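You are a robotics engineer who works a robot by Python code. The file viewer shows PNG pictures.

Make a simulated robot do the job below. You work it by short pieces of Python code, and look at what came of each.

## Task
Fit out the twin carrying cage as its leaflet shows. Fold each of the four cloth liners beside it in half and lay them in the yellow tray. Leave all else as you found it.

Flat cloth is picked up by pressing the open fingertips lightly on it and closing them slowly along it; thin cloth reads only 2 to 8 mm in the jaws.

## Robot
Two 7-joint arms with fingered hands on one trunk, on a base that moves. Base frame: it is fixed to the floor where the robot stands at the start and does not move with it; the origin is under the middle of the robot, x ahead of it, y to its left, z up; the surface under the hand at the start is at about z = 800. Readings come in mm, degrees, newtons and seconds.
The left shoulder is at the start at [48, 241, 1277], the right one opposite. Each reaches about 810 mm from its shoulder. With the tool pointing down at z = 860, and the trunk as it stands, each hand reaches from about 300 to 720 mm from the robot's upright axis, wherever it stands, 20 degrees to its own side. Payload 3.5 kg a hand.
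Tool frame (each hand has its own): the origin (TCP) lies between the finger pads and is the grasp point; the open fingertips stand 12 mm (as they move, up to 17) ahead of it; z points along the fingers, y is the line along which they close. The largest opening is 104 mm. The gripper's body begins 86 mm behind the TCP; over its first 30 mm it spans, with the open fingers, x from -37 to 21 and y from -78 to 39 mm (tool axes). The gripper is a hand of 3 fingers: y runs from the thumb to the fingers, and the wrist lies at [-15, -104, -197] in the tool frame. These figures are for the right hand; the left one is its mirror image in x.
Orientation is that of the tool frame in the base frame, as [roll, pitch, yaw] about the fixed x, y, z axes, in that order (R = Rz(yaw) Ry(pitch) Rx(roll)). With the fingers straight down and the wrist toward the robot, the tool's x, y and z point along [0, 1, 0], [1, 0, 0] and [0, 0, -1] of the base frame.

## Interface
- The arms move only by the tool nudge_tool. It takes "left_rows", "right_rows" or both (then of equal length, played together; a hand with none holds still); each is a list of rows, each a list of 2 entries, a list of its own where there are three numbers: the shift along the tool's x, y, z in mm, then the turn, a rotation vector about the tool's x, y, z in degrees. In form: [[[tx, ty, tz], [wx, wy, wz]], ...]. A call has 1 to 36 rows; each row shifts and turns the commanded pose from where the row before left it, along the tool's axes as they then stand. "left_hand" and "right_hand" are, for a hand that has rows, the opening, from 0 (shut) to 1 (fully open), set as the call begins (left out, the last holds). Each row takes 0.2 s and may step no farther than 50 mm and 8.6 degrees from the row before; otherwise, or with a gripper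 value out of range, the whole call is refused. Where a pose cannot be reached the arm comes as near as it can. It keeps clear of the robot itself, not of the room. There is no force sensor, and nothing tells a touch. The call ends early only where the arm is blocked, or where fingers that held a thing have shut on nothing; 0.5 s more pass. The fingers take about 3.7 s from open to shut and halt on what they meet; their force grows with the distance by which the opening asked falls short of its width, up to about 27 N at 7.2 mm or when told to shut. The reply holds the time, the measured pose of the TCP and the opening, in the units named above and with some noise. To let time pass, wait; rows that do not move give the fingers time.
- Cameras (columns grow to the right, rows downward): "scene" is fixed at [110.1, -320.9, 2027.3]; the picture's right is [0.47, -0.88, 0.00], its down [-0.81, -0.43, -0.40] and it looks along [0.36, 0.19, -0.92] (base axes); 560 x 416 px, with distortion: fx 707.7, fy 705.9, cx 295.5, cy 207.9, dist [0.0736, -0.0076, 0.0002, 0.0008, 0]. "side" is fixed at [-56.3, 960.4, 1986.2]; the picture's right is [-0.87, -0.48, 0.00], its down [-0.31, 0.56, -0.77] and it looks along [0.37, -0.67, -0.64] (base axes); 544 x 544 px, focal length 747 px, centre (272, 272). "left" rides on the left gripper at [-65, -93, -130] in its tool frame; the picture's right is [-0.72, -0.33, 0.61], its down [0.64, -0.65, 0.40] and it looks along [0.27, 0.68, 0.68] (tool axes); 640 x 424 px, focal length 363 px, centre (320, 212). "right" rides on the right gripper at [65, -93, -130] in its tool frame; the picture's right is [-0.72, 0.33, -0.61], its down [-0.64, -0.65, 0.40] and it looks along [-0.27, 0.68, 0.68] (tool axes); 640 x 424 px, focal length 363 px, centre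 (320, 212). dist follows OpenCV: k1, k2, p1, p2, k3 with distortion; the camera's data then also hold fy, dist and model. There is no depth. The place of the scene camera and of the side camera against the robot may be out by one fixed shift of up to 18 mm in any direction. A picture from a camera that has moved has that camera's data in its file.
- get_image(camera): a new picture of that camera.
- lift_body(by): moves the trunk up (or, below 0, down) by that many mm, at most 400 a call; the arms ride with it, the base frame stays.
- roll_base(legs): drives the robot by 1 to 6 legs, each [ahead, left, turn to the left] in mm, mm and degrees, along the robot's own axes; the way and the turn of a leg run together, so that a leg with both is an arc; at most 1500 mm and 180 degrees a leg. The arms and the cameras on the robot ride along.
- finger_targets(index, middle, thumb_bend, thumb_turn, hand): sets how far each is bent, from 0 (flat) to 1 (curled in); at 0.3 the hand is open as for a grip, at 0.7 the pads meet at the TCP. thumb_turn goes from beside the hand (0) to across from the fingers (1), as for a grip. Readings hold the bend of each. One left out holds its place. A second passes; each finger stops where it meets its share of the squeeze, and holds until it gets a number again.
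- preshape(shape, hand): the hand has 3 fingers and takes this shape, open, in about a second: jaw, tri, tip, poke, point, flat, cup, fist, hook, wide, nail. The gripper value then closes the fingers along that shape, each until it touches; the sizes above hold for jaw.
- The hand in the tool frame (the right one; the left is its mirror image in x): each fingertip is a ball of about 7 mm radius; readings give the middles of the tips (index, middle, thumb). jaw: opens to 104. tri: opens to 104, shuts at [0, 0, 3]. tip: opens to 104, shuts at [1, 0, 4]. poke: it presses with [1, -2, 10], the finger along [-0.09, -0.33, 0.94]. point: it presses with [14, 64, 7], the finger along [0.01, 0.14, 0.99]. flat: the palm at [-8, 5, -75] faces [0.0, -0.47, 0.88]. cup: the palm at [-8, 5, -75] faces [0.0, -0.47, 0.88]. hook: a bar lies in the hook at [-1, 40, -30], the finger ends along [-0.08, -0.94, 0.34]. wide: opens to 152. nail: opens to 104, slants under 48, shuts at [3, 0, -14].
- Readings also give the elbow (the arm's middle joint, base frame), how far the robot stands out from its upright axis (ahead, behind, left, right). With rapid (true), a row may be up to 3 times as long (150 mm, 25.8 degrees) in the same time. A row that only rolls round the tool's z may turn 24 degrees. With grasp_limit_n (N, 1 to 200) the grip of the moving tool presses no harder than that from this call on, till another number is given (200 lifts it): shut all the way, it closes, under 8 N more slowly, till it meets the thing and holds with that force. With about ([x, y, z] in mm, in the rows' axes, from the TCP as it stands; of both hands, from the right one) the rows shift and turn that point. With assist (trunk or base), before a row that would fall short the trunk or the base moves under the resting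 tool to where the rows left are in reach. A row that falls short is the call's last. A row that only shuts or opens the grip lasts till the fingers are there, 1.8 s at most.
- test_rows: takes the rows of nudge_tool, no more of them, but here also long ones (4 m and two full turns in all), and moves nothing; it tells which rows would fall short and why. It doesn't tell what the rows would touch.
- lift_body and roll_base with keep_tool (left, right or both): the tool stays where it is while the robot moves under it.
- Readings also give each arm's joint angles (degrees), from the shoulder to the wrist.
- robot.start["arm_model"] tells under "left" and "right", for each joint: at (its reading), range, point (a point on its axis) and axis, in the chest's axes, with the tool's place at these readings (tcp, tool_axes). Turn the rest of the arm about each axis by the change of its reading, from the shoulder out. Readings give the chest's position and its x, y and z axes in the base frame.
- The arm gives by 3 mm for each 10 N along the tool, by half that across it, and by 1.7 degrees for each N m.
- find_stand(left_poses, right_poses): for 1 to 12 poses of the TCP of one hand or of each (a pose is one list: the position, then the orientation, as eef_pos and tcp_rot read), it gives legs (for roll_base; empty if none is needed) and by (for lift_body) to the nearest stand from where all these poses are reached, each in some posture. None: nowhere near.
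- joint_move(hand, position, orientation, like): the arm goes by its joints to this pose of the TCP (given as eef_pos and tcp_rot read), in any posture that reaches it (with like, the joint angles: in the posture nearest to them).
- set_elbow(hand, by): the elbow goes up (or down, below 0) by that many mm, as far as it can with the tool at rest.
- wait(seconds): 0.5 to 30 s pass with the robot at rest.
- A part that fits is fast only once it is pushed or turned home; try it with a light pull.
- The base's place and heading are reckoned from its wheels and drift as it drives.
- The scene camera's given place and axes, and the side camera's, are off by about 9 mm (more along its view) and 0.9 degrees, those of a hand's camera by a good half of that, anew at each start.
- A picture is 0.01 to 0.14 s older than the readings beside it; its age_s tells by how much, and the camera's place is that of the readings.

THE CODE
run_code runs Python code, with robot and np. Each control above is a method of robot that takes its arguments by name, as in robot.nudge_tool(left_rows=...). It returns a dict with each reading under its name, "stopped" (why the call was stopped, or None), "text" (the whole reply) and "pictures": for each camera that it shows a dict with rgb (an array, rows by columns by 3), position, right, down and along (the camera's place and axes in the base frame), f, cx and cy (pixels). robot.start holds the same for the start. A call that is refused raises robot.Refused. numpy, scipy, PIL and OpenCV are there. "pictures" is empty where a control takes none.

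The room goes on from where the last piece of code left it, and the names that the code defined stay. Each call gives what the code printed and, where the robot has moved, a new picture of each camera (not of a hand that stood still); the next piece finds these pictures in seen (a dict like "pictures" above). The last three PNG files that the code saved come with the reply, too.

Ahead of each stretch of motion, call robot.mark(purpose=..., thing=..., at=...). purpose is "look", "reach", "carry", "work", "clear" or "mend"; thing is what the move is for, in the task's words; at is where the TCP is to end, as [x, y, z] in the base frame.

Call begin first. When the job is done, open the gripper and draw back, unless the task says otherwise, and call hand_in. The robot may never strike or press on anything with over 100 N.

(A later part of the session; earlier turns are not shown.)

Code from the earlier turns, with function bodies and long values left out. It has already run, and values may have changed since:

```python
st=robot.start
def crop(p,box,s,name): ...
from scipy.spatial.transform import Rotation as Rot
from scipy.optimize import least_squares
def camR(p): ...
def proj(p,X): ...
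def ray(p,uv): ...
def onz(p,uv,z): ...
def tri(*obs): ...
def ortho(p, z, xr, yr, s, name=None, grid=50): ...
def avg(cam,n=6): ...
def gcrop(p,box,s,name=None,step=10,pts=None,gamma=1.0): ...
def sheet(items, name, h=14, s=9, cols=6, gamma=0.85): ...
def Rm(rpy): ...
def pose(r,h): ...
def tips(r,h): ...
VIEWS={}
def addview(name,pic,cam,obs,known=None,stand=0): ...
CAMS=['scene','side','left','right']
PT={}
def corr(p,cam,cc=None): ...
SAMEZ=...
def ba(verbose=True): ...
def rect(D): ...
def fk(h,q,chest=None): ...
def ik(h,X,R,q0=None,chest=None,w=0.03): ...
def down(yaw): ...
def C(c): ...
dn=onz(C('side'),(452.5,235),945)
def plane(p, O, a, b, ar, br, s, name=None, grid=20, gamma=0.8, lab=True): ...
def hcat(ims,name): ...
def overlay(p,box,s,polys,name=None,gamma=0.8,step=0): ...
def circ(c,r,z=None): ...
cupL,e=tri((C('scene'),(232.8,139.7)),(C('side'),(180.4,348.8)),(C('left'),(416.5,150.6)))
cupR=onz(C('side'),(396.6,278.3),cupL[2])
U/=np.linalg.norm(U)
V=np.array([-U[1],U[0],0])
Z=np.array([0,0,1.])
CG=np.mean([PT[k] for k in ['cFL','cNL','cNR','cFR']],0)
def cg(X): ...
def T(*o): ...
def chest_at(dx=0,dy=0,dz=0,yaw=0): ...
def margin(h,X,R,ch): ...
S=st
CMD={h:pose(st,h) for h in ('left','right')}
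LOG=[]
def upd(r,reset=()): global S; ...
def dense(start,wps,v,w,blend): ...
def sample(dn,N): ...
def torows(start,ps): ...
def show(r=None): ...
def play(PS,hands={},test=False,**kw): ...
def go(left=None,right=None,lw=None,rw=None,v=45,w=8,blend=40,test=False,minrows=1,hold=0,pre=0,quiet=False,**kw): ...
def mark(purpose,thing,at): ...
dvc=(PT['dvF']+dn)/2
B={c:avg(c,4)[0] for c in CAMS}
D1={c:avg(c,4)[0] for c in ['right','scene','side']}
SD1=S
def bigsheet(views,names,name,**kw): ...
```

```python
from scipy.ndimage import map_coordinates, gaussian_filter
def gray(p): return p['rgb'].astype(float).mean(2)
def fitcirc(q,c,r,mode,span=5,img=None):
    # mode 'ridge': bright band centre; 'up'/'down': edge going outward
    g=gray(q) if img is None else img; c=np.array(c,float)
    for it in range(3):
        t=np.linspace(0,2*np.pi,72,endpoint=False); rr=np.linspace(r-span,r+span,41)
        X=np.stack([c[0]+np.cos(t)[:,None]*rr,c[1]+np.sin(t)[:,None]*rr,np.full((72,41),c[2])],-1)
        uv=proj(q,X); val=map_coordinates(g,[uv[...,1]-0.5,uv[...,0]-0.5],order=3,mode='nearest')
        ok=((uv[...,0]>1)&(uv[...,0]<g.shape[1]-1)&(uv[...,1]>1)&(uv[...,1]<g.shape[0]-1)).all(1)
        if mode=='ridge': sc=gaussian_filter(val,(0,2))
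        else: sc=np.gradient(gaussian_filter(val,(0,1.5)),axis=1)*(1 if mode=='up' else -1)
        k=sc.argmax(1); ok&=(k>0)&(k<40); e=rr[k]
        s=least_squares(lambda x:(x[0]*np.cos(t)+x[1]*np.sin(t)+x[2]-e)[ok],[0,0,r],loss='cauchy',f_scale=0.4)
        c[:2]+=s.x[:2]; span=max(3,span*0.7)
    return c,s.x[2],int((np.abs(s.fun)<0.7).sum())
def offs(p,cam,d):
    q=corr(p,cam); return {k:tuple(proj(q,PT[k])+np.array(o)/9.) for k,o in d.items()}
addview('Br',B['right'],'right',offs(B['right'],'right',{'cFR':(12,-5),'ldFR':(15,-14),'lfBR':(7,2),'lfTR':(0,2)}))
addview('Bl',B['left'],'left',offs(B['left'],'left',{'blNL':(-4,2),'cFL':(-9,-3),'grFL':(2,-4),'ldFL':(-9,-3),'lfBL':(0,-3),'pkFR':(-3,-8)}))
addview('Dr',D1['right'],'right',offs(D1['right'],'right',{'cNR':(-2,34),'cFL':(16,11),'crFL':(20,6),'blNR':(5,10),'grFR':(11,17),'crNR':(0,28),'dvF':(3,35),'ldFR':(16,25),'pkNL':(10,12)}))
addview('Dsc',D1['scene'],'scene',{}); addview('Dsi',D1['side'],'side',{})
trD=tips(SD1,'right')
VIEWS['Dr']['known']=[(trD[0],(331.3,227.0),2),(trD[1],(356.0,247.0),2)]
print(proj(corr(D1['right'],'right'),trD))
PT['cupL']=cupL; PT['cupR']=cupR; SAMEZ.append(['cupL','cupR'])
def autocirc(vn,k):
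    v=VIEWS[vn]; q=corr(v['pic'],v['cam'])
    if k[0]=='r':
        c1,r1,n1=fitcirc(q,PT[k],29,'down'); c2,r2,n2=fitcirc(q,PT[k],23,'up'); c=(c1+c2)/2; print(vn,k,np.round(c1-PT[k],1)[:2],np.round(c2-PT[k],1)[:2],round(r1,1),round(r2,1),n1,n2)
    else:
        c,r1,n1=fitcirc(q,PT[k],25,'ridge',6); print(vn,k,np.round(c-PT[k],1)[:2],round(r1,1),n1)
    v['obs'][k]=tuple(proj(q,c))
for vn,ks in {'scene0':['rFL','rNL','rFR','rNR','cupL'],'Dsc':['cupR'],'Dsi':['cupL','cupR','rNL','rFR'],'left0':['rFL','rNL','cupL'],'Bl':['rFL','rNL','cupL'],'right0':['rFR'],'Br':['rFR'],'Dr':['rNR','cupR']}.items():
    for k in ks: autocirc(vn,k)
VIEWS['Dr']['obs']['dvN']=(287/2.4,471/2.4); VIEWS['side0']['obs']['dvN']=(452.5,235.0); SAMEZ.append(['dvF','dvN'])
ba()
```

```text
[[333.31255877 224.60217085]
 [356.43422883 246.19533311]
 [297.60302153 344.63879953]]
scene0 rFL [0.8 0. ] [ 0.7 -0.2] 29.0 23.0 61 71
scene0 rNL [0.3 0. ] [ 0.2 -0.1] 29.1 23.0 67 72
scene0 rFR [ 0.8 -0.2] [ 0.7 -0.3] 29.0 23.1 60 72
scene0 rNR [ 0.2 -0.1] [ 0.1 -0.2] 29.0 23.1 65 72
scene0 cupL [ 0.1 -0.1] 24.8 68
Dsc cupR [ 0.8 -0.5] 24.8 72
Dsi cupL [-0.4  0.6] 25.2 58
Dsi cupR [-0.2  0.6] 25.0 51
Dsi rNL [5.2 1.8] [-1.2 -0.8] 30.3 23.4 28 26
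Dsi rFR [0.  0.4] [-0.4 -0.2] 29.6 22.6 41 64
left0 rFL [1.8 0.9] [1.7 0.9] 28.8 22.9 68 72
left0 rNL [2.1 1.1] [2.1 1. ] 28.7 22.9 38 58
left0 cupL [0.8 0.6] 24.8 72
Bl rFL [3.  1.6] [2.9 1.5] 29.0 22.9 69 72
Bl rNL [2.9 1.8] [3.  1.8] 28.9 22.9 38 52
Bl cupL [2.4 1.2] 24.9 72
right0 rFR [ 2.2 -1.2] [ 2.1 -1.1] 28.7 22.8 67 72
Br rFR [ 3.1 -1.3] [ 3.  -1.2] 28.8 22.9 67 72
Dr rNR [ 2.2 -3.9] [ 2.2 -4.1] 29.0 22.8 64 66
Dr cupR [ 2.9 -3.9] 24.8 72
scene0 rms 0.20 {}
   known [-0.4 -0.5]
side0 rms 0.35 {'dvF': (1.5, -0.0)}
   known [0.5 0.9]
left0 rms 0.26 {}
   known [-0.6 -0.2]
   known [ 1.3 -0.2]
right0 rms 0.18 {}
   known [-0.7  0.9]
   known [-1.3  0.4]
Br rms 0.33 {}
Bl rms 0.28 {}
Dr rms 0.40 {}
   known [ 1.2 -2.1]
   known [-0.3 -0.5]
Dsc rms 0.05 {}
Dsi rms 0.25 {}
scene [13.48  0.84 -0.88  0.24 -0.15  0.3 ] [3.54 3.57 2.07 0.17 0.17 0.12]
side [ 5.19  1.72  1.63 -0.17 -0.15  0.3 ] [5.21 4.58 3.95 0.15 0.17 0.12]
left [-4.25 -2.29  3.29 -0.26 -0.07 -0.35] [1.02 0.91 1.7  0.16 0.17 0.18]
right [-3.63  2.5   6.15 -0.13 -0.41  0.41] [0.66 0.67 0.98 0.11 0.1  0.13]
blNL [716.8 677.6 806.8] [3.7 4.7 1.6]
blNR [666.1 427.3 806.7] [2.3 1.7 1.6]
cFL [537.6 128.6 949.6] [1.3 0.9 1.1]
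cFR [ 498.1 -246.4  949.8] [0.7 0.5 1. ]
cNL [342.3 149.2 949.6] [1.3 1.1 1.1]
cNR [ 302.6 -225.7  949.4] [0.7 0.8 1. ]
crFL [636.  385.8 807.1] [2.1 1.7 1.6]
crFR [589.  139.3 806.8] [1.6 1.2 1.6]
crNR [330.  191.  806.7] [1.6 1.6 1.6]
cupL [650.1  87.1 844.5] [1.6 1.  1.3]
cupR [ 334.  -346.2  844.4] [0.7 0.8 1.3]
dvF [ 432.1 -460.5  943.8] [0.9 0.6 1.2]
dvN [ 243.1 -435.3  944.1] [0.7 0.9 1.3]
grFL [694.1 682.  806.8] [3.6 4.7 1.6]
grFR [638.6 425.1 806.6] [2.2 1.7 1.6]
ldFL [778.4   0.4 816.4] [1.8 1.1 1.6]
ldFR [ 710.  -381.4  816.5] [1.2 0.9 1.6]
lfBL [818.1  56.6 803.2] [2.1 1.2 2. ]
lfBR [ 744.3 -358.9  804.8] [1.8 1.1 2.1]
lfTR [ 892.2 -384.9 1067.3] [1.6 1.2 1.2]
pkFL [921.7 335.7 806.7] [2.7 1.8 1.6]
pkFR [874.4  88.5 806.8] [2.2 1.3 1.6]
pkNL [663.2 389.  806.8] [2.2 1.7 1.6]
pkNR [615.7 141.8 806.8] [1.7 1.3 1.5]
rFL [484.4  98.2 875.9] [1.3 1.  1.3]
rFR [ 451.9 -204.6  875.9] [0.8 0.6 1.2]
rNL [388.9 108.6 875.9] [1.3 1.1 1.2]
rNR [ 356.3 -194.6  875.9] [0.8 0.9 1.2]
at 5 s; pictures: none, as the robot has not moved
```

```python
MOUNT={}
for h in('left','right'):
    p,R=pose(st,h); c=st['pictures'][h]
    MOUNT[h]=(R.T@(c['position']-p), camR(c)@R)
print(MOUNT)
def toolof(pic,h):
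    t,M=MOUNT[h]; R=Rot.from_matrix(camR(pic).T@M).as_matrix(); return pic['position']-R@t,R
def now(h): return toolof(robot.get_image(camera=h)['pictures'][h],h)
def sync(*hs):
    for h in hs or('left','right'): CMD[h]=now(h)
print(now('right'),now('left')[0])
sync()
dvc=(PT['dvF']+PT['dvN'])/2
mark('reach','divider',[dvc[0],dvc[1],937])
go(right=[((dvc[0],dvc[1],937),down(172.4))],rw=34,v=35)
go(right=[],rw=0,minrows=2)
print(S['right_fingertips'])
```

```text
{'left': (array([ -64.9,  -94.5, -129.9]), array([[-0.7195, -0.325 ,  0.6138],
       [ 0.64  , -0.6534,  0.4042],
       [ 0.2696,  0.6836,  0.6781]])), 'right': (array([  64.8,  -93.3, -129.9]), array([[-0.7182,  0.3268, -0.6143],
       [-0.642 , -0.6517,  0.4039],
       [-0.2683,  0.6844,  0.6779]]))}
(array([ 335.36198919, -449.3160956 , 1001.593411  ]), array([[-0.99290789,  0.1188587 ,  0.00255613],
       [ 0.11885602,  0.9929108 , -0.00117632],
       [-0.00267783, -0.00086416, -0.99999604]])) [ 446.66889396  159.45425114 1123.82729153]
t 6.1 stopped None base [1.0, 2.4, 0.4] chest [12.2, -0.0, 1368.9]
  left [ 446.4  159.5 1123.8] [180.0, 0.0, 90.0] w 103.7 err [-0.3  0.  -0. ] 0.0 q [  43.   32.  -42.  125.   27. -103.   52.]
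  right [ 338.  -447.6  936.4] [180.0, 0.0, 172.2] w 33.8 err [ 0.4  0.3 -0.6] 0.2 q [  6.  52.  -2.  74.  90. -86. -97.]
t 8.1 stopped None base [1.0, 2.4, 0.4] chest [12.4, 0.1, 1368.9]
  left [ 446.5  159.6 1123.7] [180.0, 0.0, 90.0] w 103.7 err [-0.2  0.1 -0.1] 0.0 q [  43.   32.  -42.  125.   27. -103.   52.]
  right [ 338.2 -447.2  936.6] [179.9, 0.0, 172.1] w 0.0 err [ 0.6  0.7 -0.4] 0.3 q [  6.  52.  -2.  75.  90. -86. -97.]
[[7.1, 5.5, 5.7], [-9.4, 5.9, 4.4], [-0.1, -9.1, 2.5]]
at 8 s; pictures: scene, right, side
```

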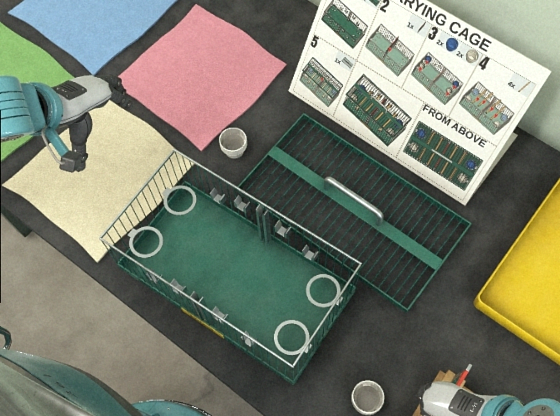

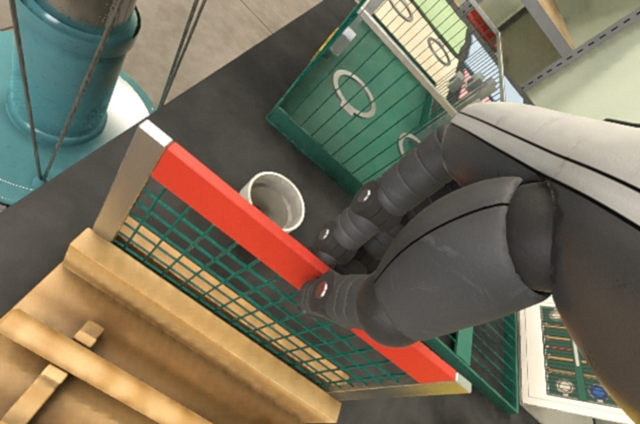

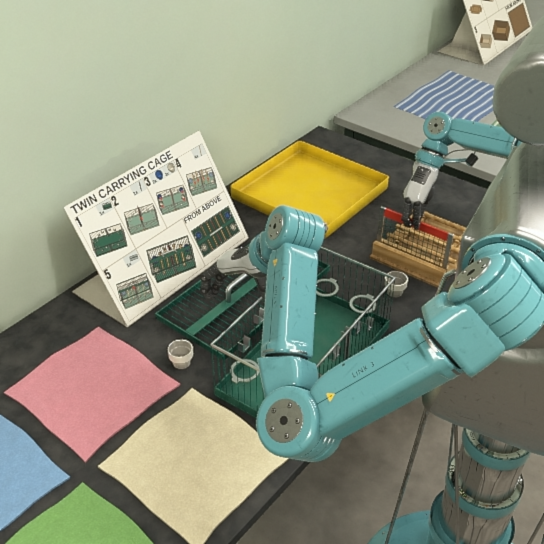

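```python
D2={c:avg(c,4)[0] for c in ['right','scene','side']}; SD2=S
q=corr(D2['right'],'right')
print(S['text'])
ud=PT['dvF']-PT['dvN']; ud[2]=0; ud/=np.linalg.norm(ud); nd=np.array([-ud[1],ud[0],0])
pl=[[PT['dvN']+s*3*nd,PT['dvF']+s*3*nd] for s in(-1,1)]+[[X] for X in tips(S,'right')]
overlay(q,(60,100,490,424),3.5,pl,'a.png',step=20)
plane(q,dvc-3*nd,ud,-Z,(-110,110),(-15,140),6,'b.png',grid=10)
gcrop(D2['side'],(370,170,470,290),9,'c.png',gamma=0.7)
```

```text
time: 8.1
left_eef_pos: [446.5, 159.6, 1123.7]
left_tcp_rot: [180.0, 0.0, 90.0]
left_width: 103.7
left_shape: jaw
left_bend: [0.3, 0.3, 0.3, 0.97]
left_fingertips: [[-5.8, 58.4, 2.4], [10.9, 59.1, 4.0], [0.1, -59.0, 2.3]]
left_joint angles: [42.8, 32.3, -41.9, 124.8, 26.9, -103.3, 52.2]
left_elbow: [222.0, 385.0, 1181.0]
right_eef_pos: [338.2, -447.2, 936.6]
right_tcp_rot: [179.9, 0.0, 172.1]
right_width: 0.0
right_shape: jaw
right_bend: [0.7, 0.7, 0.69, 1.0]
right_fingertips: [[7.1, 5.5, 5.7], [-9.4, 5.9, 4.4], [-0.1, -9.1, 2.5]]
right_joint angles: [5.9, 52.3, -2.2, 74.6, 90.0, -86.1, -96.8]
right_elbow: [74.0, -479.0, 1185.0]
right joints allow a turn about the tool's z of: [330.0, -100.0]
trunk travel left (down, up): [-463.0, 291.0]
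robot x, y, heading: [1.0, 2.4, 0.4]
stands out: [520.0, 240.0, 460.0, 610.0]
chest position: [12.4, 0.1, 1368.9]
chest axes: [[0.9994, 0.0, -0.0342], [0.0, 1.0, -0.0001], [0.0342, 0.0001, 0.9994]]
at 8 s; pictures: a.png, b.png, c.png
```

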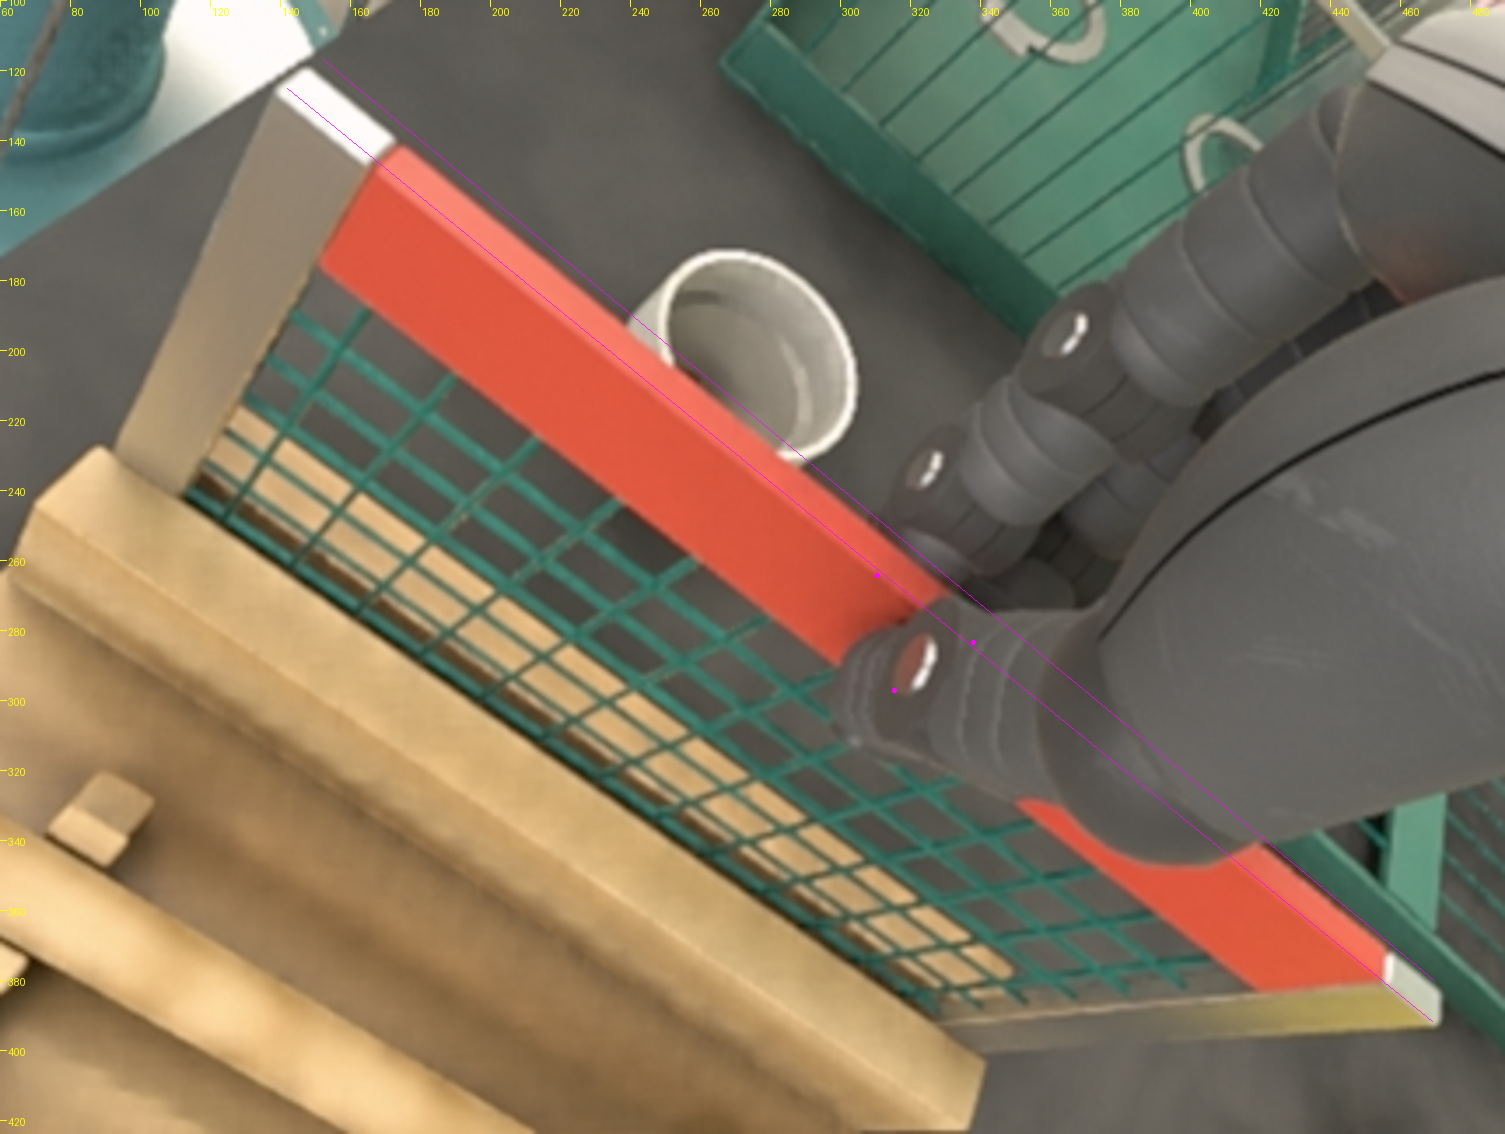

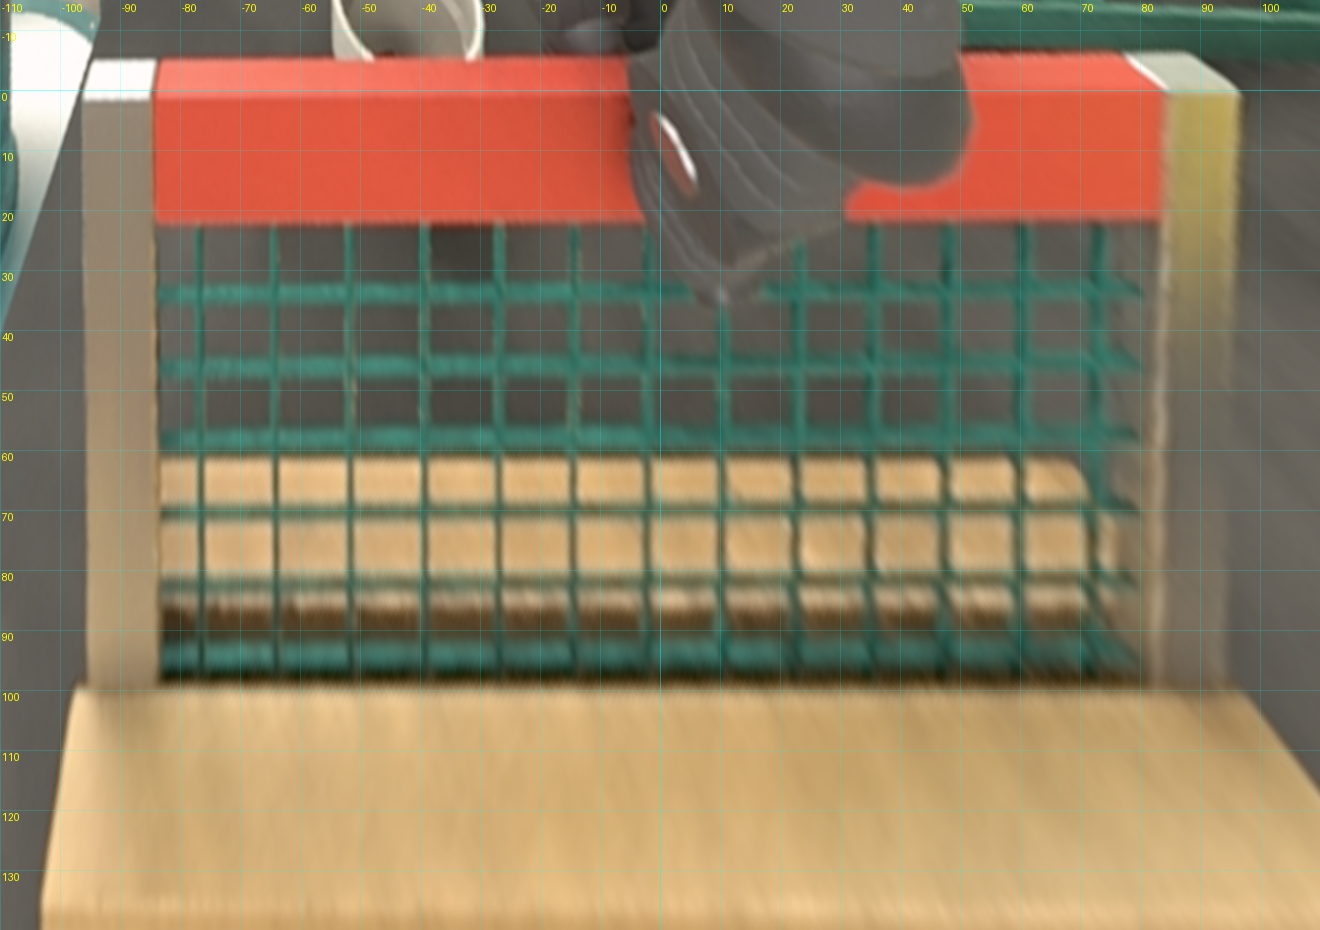

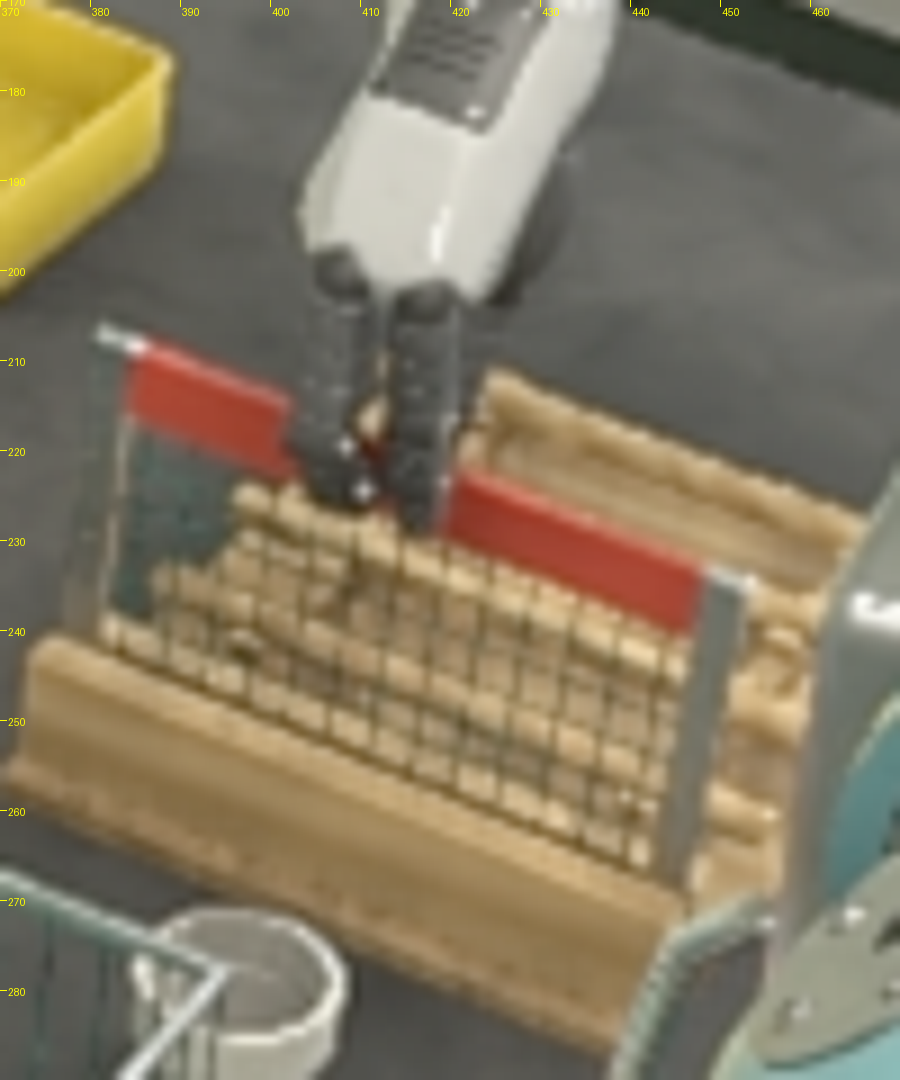

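```python
def cageframe():
    global U,V,CG,CY
    a=(PT['cFL']-PT['cNL']+PT['cFR']-PT['cNR']); b=(PT['cFL']+PT['cNL']-PT['cFR']-PT['cNR'])
    d=a+np.array([b[1],-b[0],0]); d[2]=0; U=d/np.linalg.norm(d); V=np.array([-U[1],U[0],0]); CY=np.degrees(np.arctan2(U[1],U[0]))
    CG=np.mean([PT[k] for k in ['cFL','cNL','cNR','cFR','rFL','rNL','rFR','rNR']],0); CG[2]=0; print('cage',np.round(CG,1),round(CY,2))
cageframe()
def W(u,v,z): return CG+u*U+v*V+z*Z
mark('carry','divider',W(0,0,938))
wp=[((337.6,-447.9,985),down(172.4),22),((340,-440,1108),down(172.4)),(W(0,-30,1108),down(180+CY)),(W(0,0,1092),down(180+CY))]
go(right=wp,test=True)
go(right=wp,blend=[20,70,20],v=42)
D3={c:avg(c,4)[0] for c in CAMS}; SD3=S
```

```text
cage [420.3 -48.3   0. ] -6.03
15 rows: every row is in reach
right fingertips at the last pose, as now bent (base frame): [[416.0, -42.0, 1087.0], [432.0, -43.0, 1088.0], [421.0, -57.0, 1089.0]]
t 11.8 stopped None base [1.0, 2.4, 0.4] chest [12.4, -0.1, 1368.1]
  left [ 446.5  159.4 1123.8] [180.0, 0.0, 90.0] w 103.7 err [-0.2 -0.1 -0. ] 0.0 q [  43.   32.  -42.  125.   27. -104.   52.]
  right [ 421.9  -48.4 1091.8] [-179.8, -0.2, 173.8] w 0.0 err [ 1.6 -0.1 -0.2] 0.3 q [ 44.  20. -39. 102.  66. -88. -30.]
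at 12 s; pictures: scene, right, side
```

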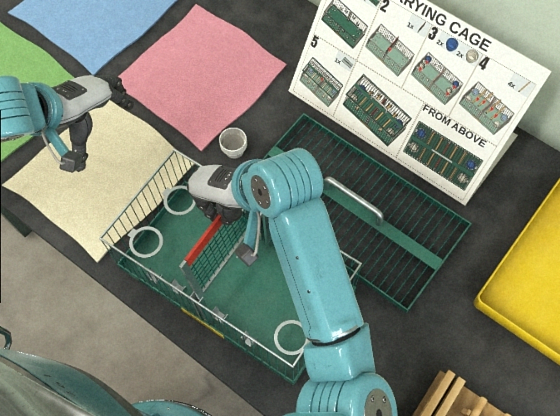

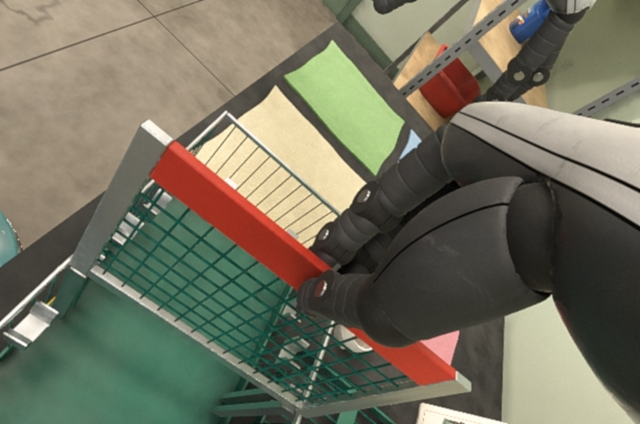

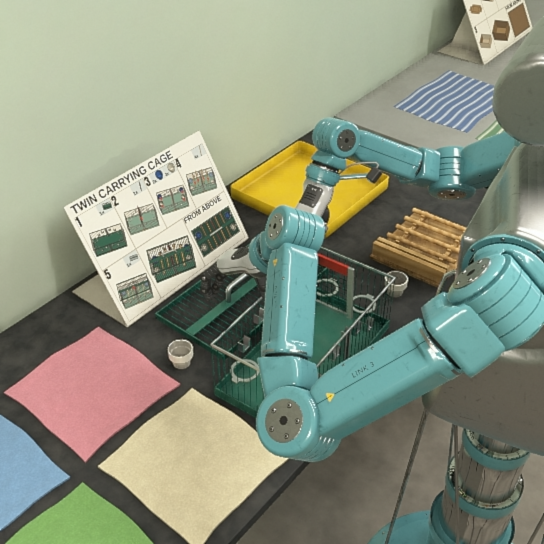

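```python
gcrop(D3['right'],(0,110,200,370),6,'a.png',step=10,gamma=0.7)
gcrop(D3['right'],(200,320,400,424),7,'b.png',step=10,gamma=0.7)
hcat([gcrop(D3['scene'],(170,190,280,320),8,step=10,gamma=0.7),gcrop(D3['left'],(560,100,640,330),4.5,step=10,gamma=0.7),gcrop(D3['side'],(325,250,375,360),7,step=10,gamma=0.7)],'c.png')
print(toolof(D3['right'],'right'))
```

```text
(array([ 421.68836313,  -48.66326194, 1091.48249634]), array([[-0.9940478 ,  0.10890415, -0.00297684],
       [ 0.10891423,  0.99404511, -0.00346442],
       [ 0.00258182, -0.00376802, -0.99998957]]))
at 12 s; pictures: a.png, b.png, c.png
```

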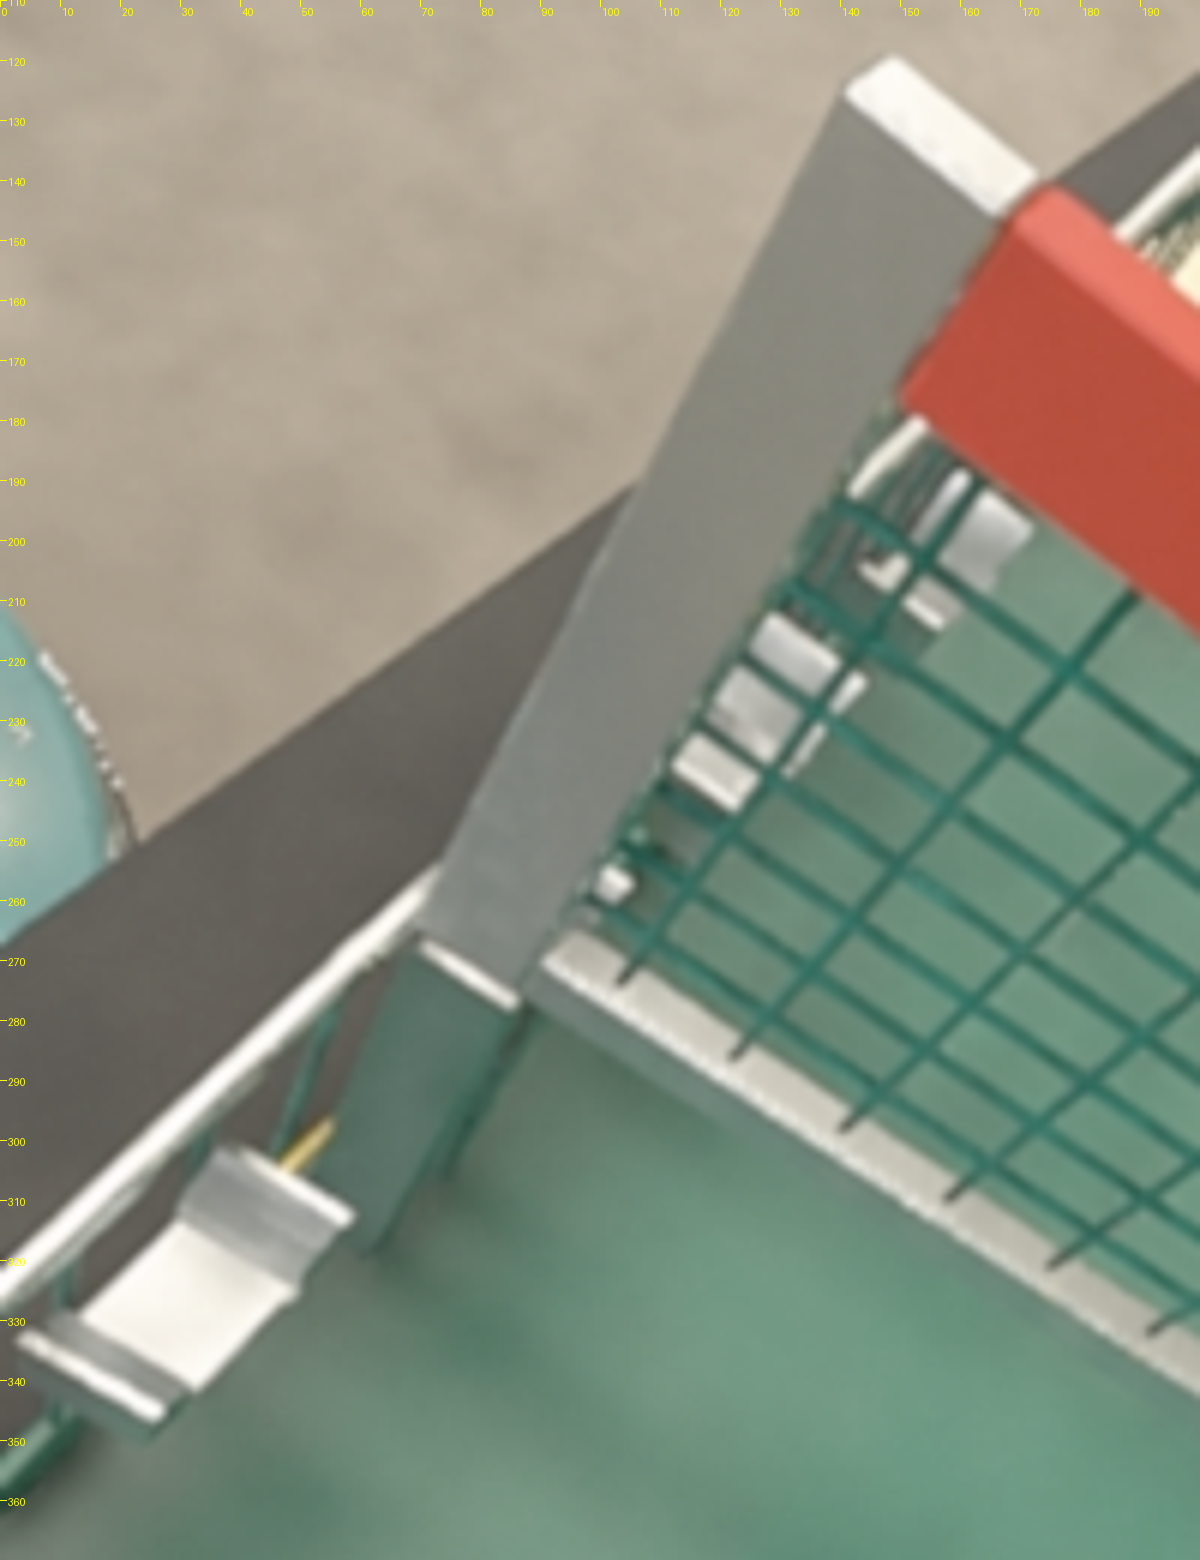

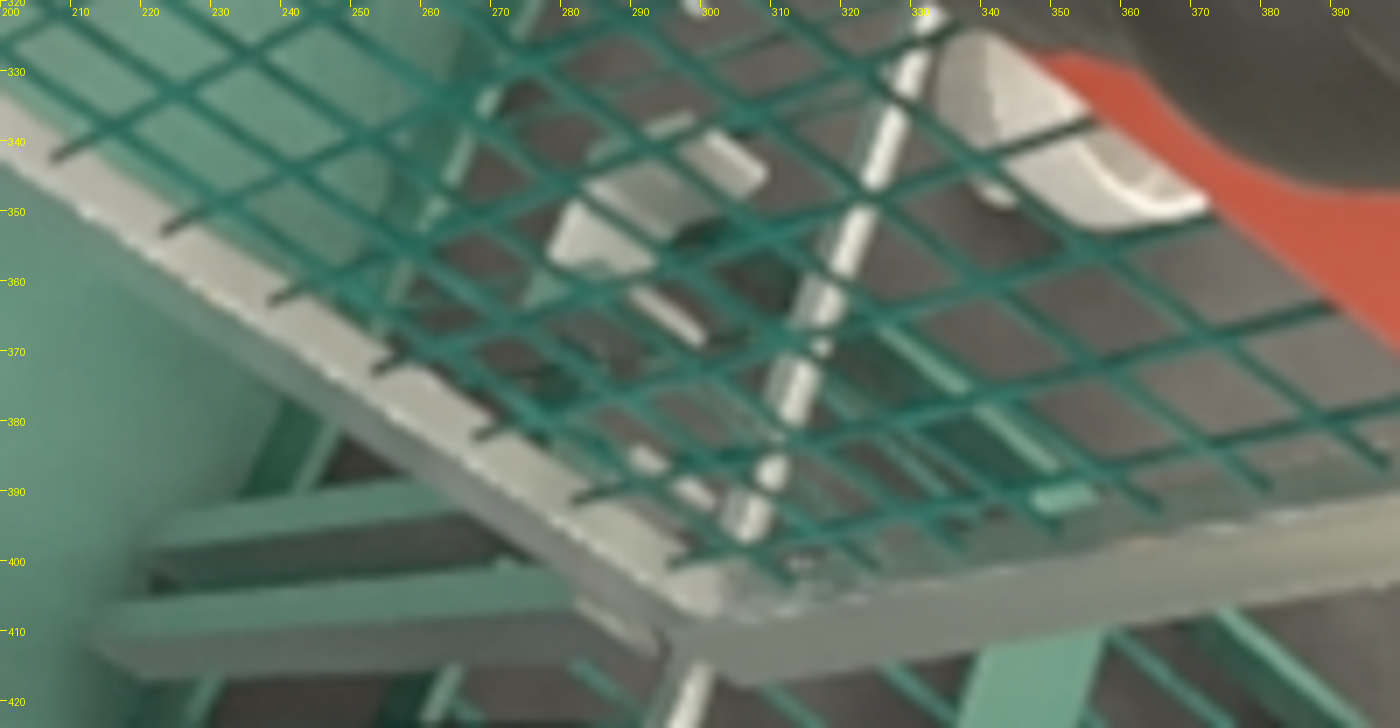

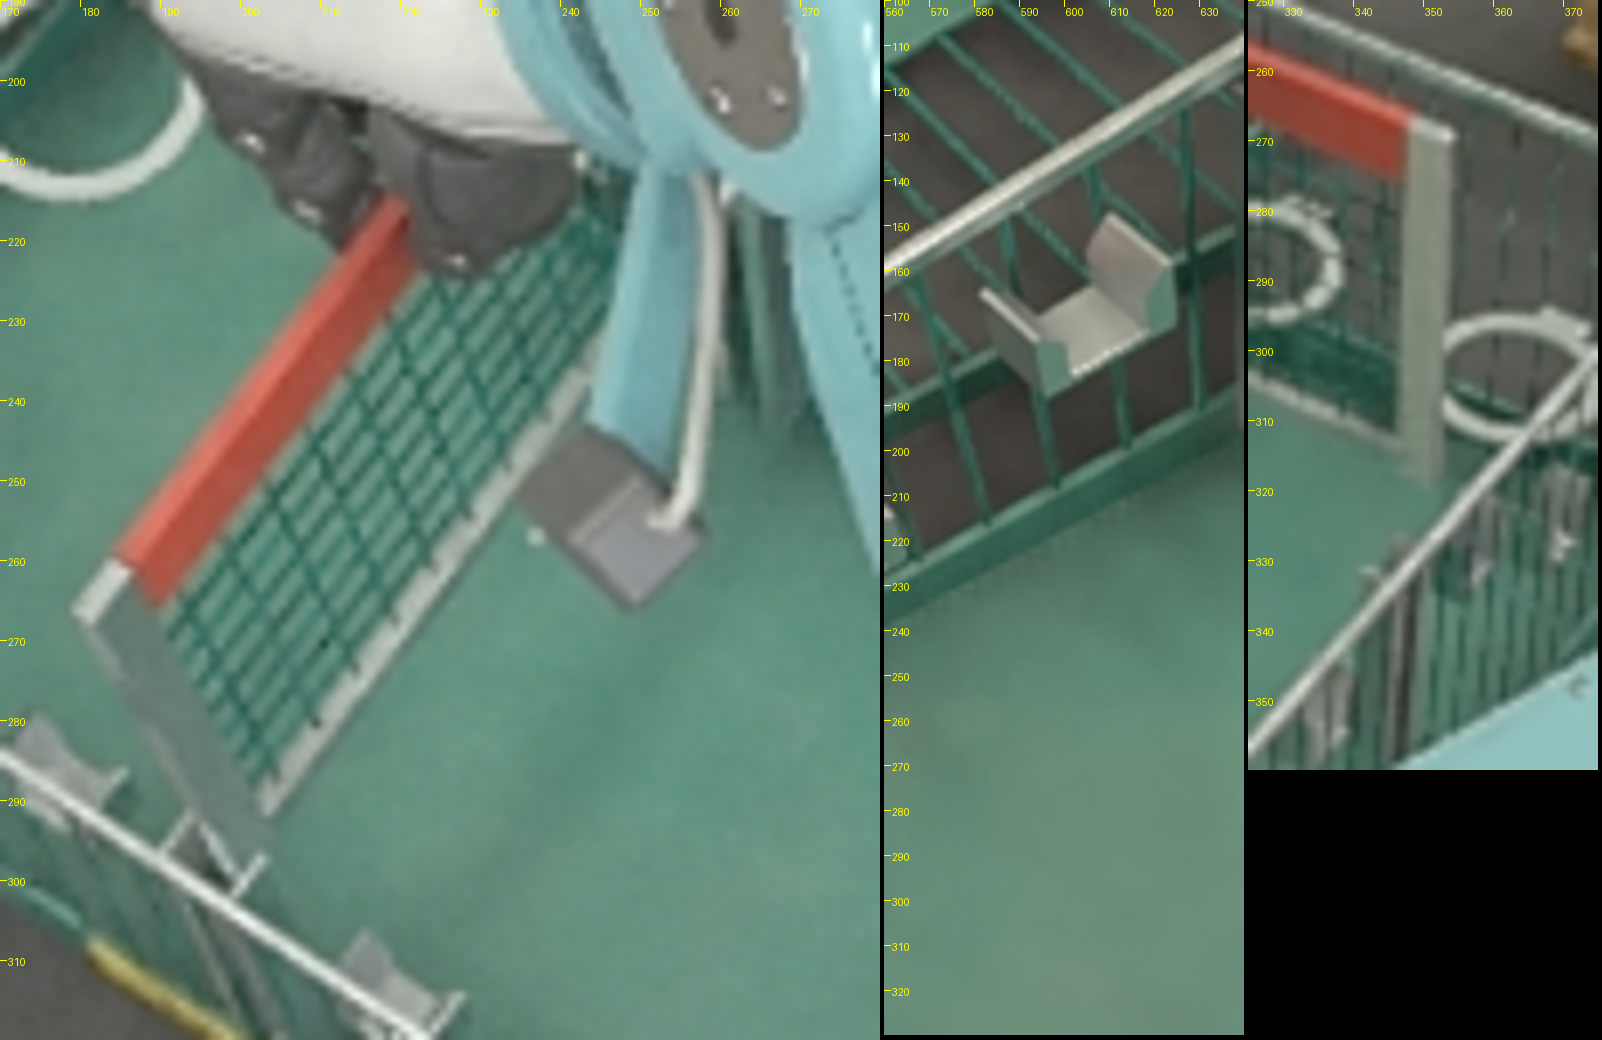

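```python
its=bigsheet({'r':(D3['right'],'right')},['cNL','crNR','grFL','grFR'],'a.png')
gcrop(D3['right'],(440,360,480,400),15,'b.png',step=5,gamma=0.7)
def fitdiv(qs,obs,x0):
    def pts(x):
        R=Rot.from_rotvec(np.radians(x[3:6])).as_matrix(); L,H=x[6:8]
        return lambda a,b,c: W(*x[:3])+np.array([U,V,Z]).T@R@np.array([a*L/2,b*2.5,-c*H])
    def f(x):
        g=pts(x); return np.concatenate([(proj(qs[c],g(*k))-uv)/s for c,k,uv,s in obs]+[[(x[6]-191)/1.5]])
    s=least_squares(f,x0); g=pts(s.x); print(np.round(s.x,1),np.round(s.fun,1))
    print('near bottom',cg(g(-1,0,1)),'far bottom',cg(g(1,0,1)),'near top',cg(g(-1,0,0)),'far top',cg(g(1,0,0)))
    return g
qs={c:corr(D3[c],c) for c in CAMS}
obs=[('right',(-1,-1,0),(140.8,125.3),1),('right',(-1,1,0),(148.8,119.2),1),('right',(-1,-1,1),(69.5,265.5),2),('right',(1,-1,1),(306.4,418),1),('right',(1,-1,0),(471.5,393),1.5),
('scene',(-1,0,0),(180.4,267.2),.7),('scene',(-1,-1,1),(199.6,299.7),1),('side',(-1,0,0),(354.1,269.3),.7),('side',(-1,1,1),(352.4,319.6),.7)]
g=fitdiv(qs,obs,[0,0,1099,0,0,0,191,135])
# right guide of the near slot: top edge
for a,b in [(((70.3,267.3)),(199.3,301.6)),((86.2,277.5),(203,297))]:
    X,e=tri((qs['right'],a),(qs['scene'],b)); print('guide',cg(X),e)
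for uv in [(190,296),(194,291.8)]: print('left guide',cg(onz(qs['scene'],uv,944)))
for uv in [(170+20,0)]: pass
for uv in [(90+830/5,130+390/5),(90+847/5,130+372/5),(90+868/5,130+421/5),(90+886/5,130+403/5)]: print('far guides',cg(onz(C('scene'),uv,944)))
print('rail near',cg(onz(qs['right'],(0,325),949.6)),cg(onz(qs['right'],(70,257.5),949.6)),'far',cg(onz(qs['right'],(307,394),949.6)),cg(onz(qs['right'],(333,322),949.6)))
```

```text
[   1.3   -1.5 1099.2   -4.4    0.3    0.2  191.5  135. ] [-0.6 -0.2  0.1 -0.3 -1.  -1.1  0.2  0.2 -0.5 -0.2  1.  -0.1  1.1  0.6 -1.9 -0.4 -2.4  0.   0.4]
near bottom [-95.1 -12.3 965.1] far bottom [ 96.4 -11.5 964.2] near top [ -94.5   -1.9 1099.7] far top [  97.    -1.1 1098.8]
guide [-94.8  -9.2 945.1] [array([ 0.8, -0.7]), array([0.2, 0.3])]
guide [-84.2  -7.1 937.3] [array([ 0.4, -0.3]), array([0.1, 0.1])]
left guide [-95.3   9.5 944. ]
left guide [-86.3   8.4 944. ]
far guides [ 87.9   9.9 944. ]
far guides [ 96.4   8.9 944. ]
far guides [ 85.5  -7.2 944. ]
far guides [ 94.3  -8.5 944. ]
rail near [-98.  -55.1 949.6] [-98.6  -6.4 949.6] far [ 99.    5.9 949.6] [ 99.7  73.  949.6]
at 12 s; pictures: a.png, b.png
```

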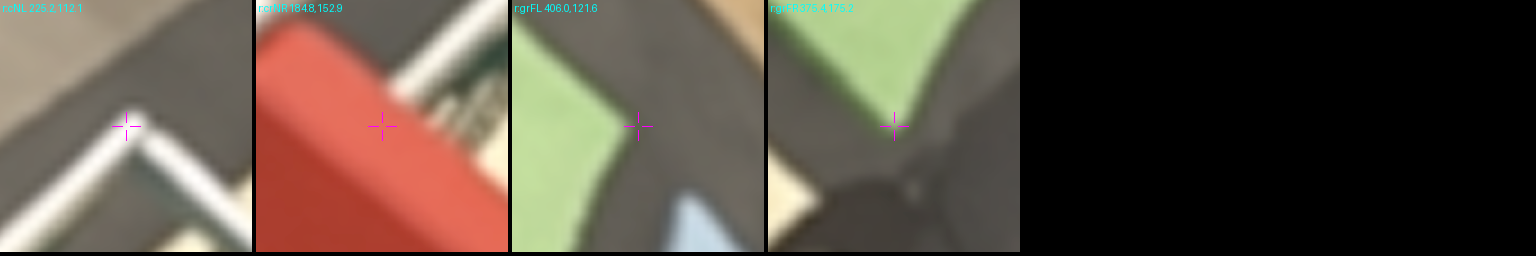

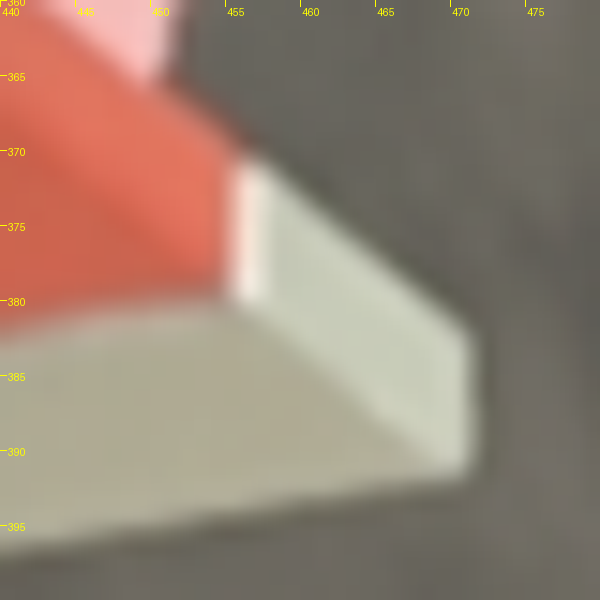

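```python
pt,Rt=toolof(D3['right'],'right')
CF=np.array([U,V,Z]).T
Rd=CF@Rot.from_rotvec(np.radians([-4.4,0.3,0.2])).as_matrix(); pd=W(1.3,-1.5,1099.2)
def held_target(pt,Rt,pd,Rd,pd2,Rd2):
    dR=Rd2@Rd.T; return pd2+dR@(pt-pd),dR@Rt
def cmd_for(h,meas,tgt):
    # command that moves the measured pose to tgt
    dR=tgt[1]@meas[1].T; return CMD[h][0]+tgt[0]-meas[0],dR@CMD[h][1]
t1=cmd_for('right',(pt,Rt),held_target(pt,Rt,pd,Rd,W(0.5,0.4,1088.5),CF))
go(right=[t1],v=15,w=2.5)
D4={c:avg(c,4)[0] for c in ['right','scene','side']}; SD4=S
pt4,Rt4=toolof(D4['right'],'right')
dR=Rt4@Rt.T
pl=[[pt4+dR@(g(*k)-pt) for k in[(-1,b,0),(-1,b,1),(1,b,1),(1,b,0),(-1,b,0)]] for b in(-1,1)]
print([cg(x) for x in pl[0]])
hcat([overlay(corr(D4['right'],'right'),(20,220,140,330),7,pl,gamma=.7),overlay(corr(D4['right'],'right'),(220,340,340,424),7,pl,gamma=.7)],'a.png')
hcat([overlay(corr(D4['scene'],'scene'),(170,190,280,320),8,pl,gamma=.7),overlay(corr(D4['side'],'side'),(315,250,375,360),9,pl,gamma=.7)],'b.png')
```

```text
t 12.7 stopped None base [1.0, 2.4, 0.4] chest [12.4, -0.0, 1368.1]
  left [ 446.5  159.6 1123.7] [180.0, 0.0, 90.0] w 103.7 err [-0.2  0.1 -0.1] 0.0 q [  43.   32.  -42.  125.   27. -104.   52.]
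  right [ 421.1  -45.8 1081.4] [175.7, 0.3, 173.7] w 0.0 err [ 1.3 -0.  -0. ] 0.1 q [ 41.  21. -37. 102.  67. -84. -33.]
[array([ -95.7,   -2.4, 1088.2]), array([-95.1,  -2.2, 953.2]), array([ 96.4,  -1.6, 954. ]), array([  95.9,   -1.8, 1089. ]), array([ -95.7,   -2.4, 1088.2])]
at 13 s; pictures: scene, right, side, a.png, b.png
```

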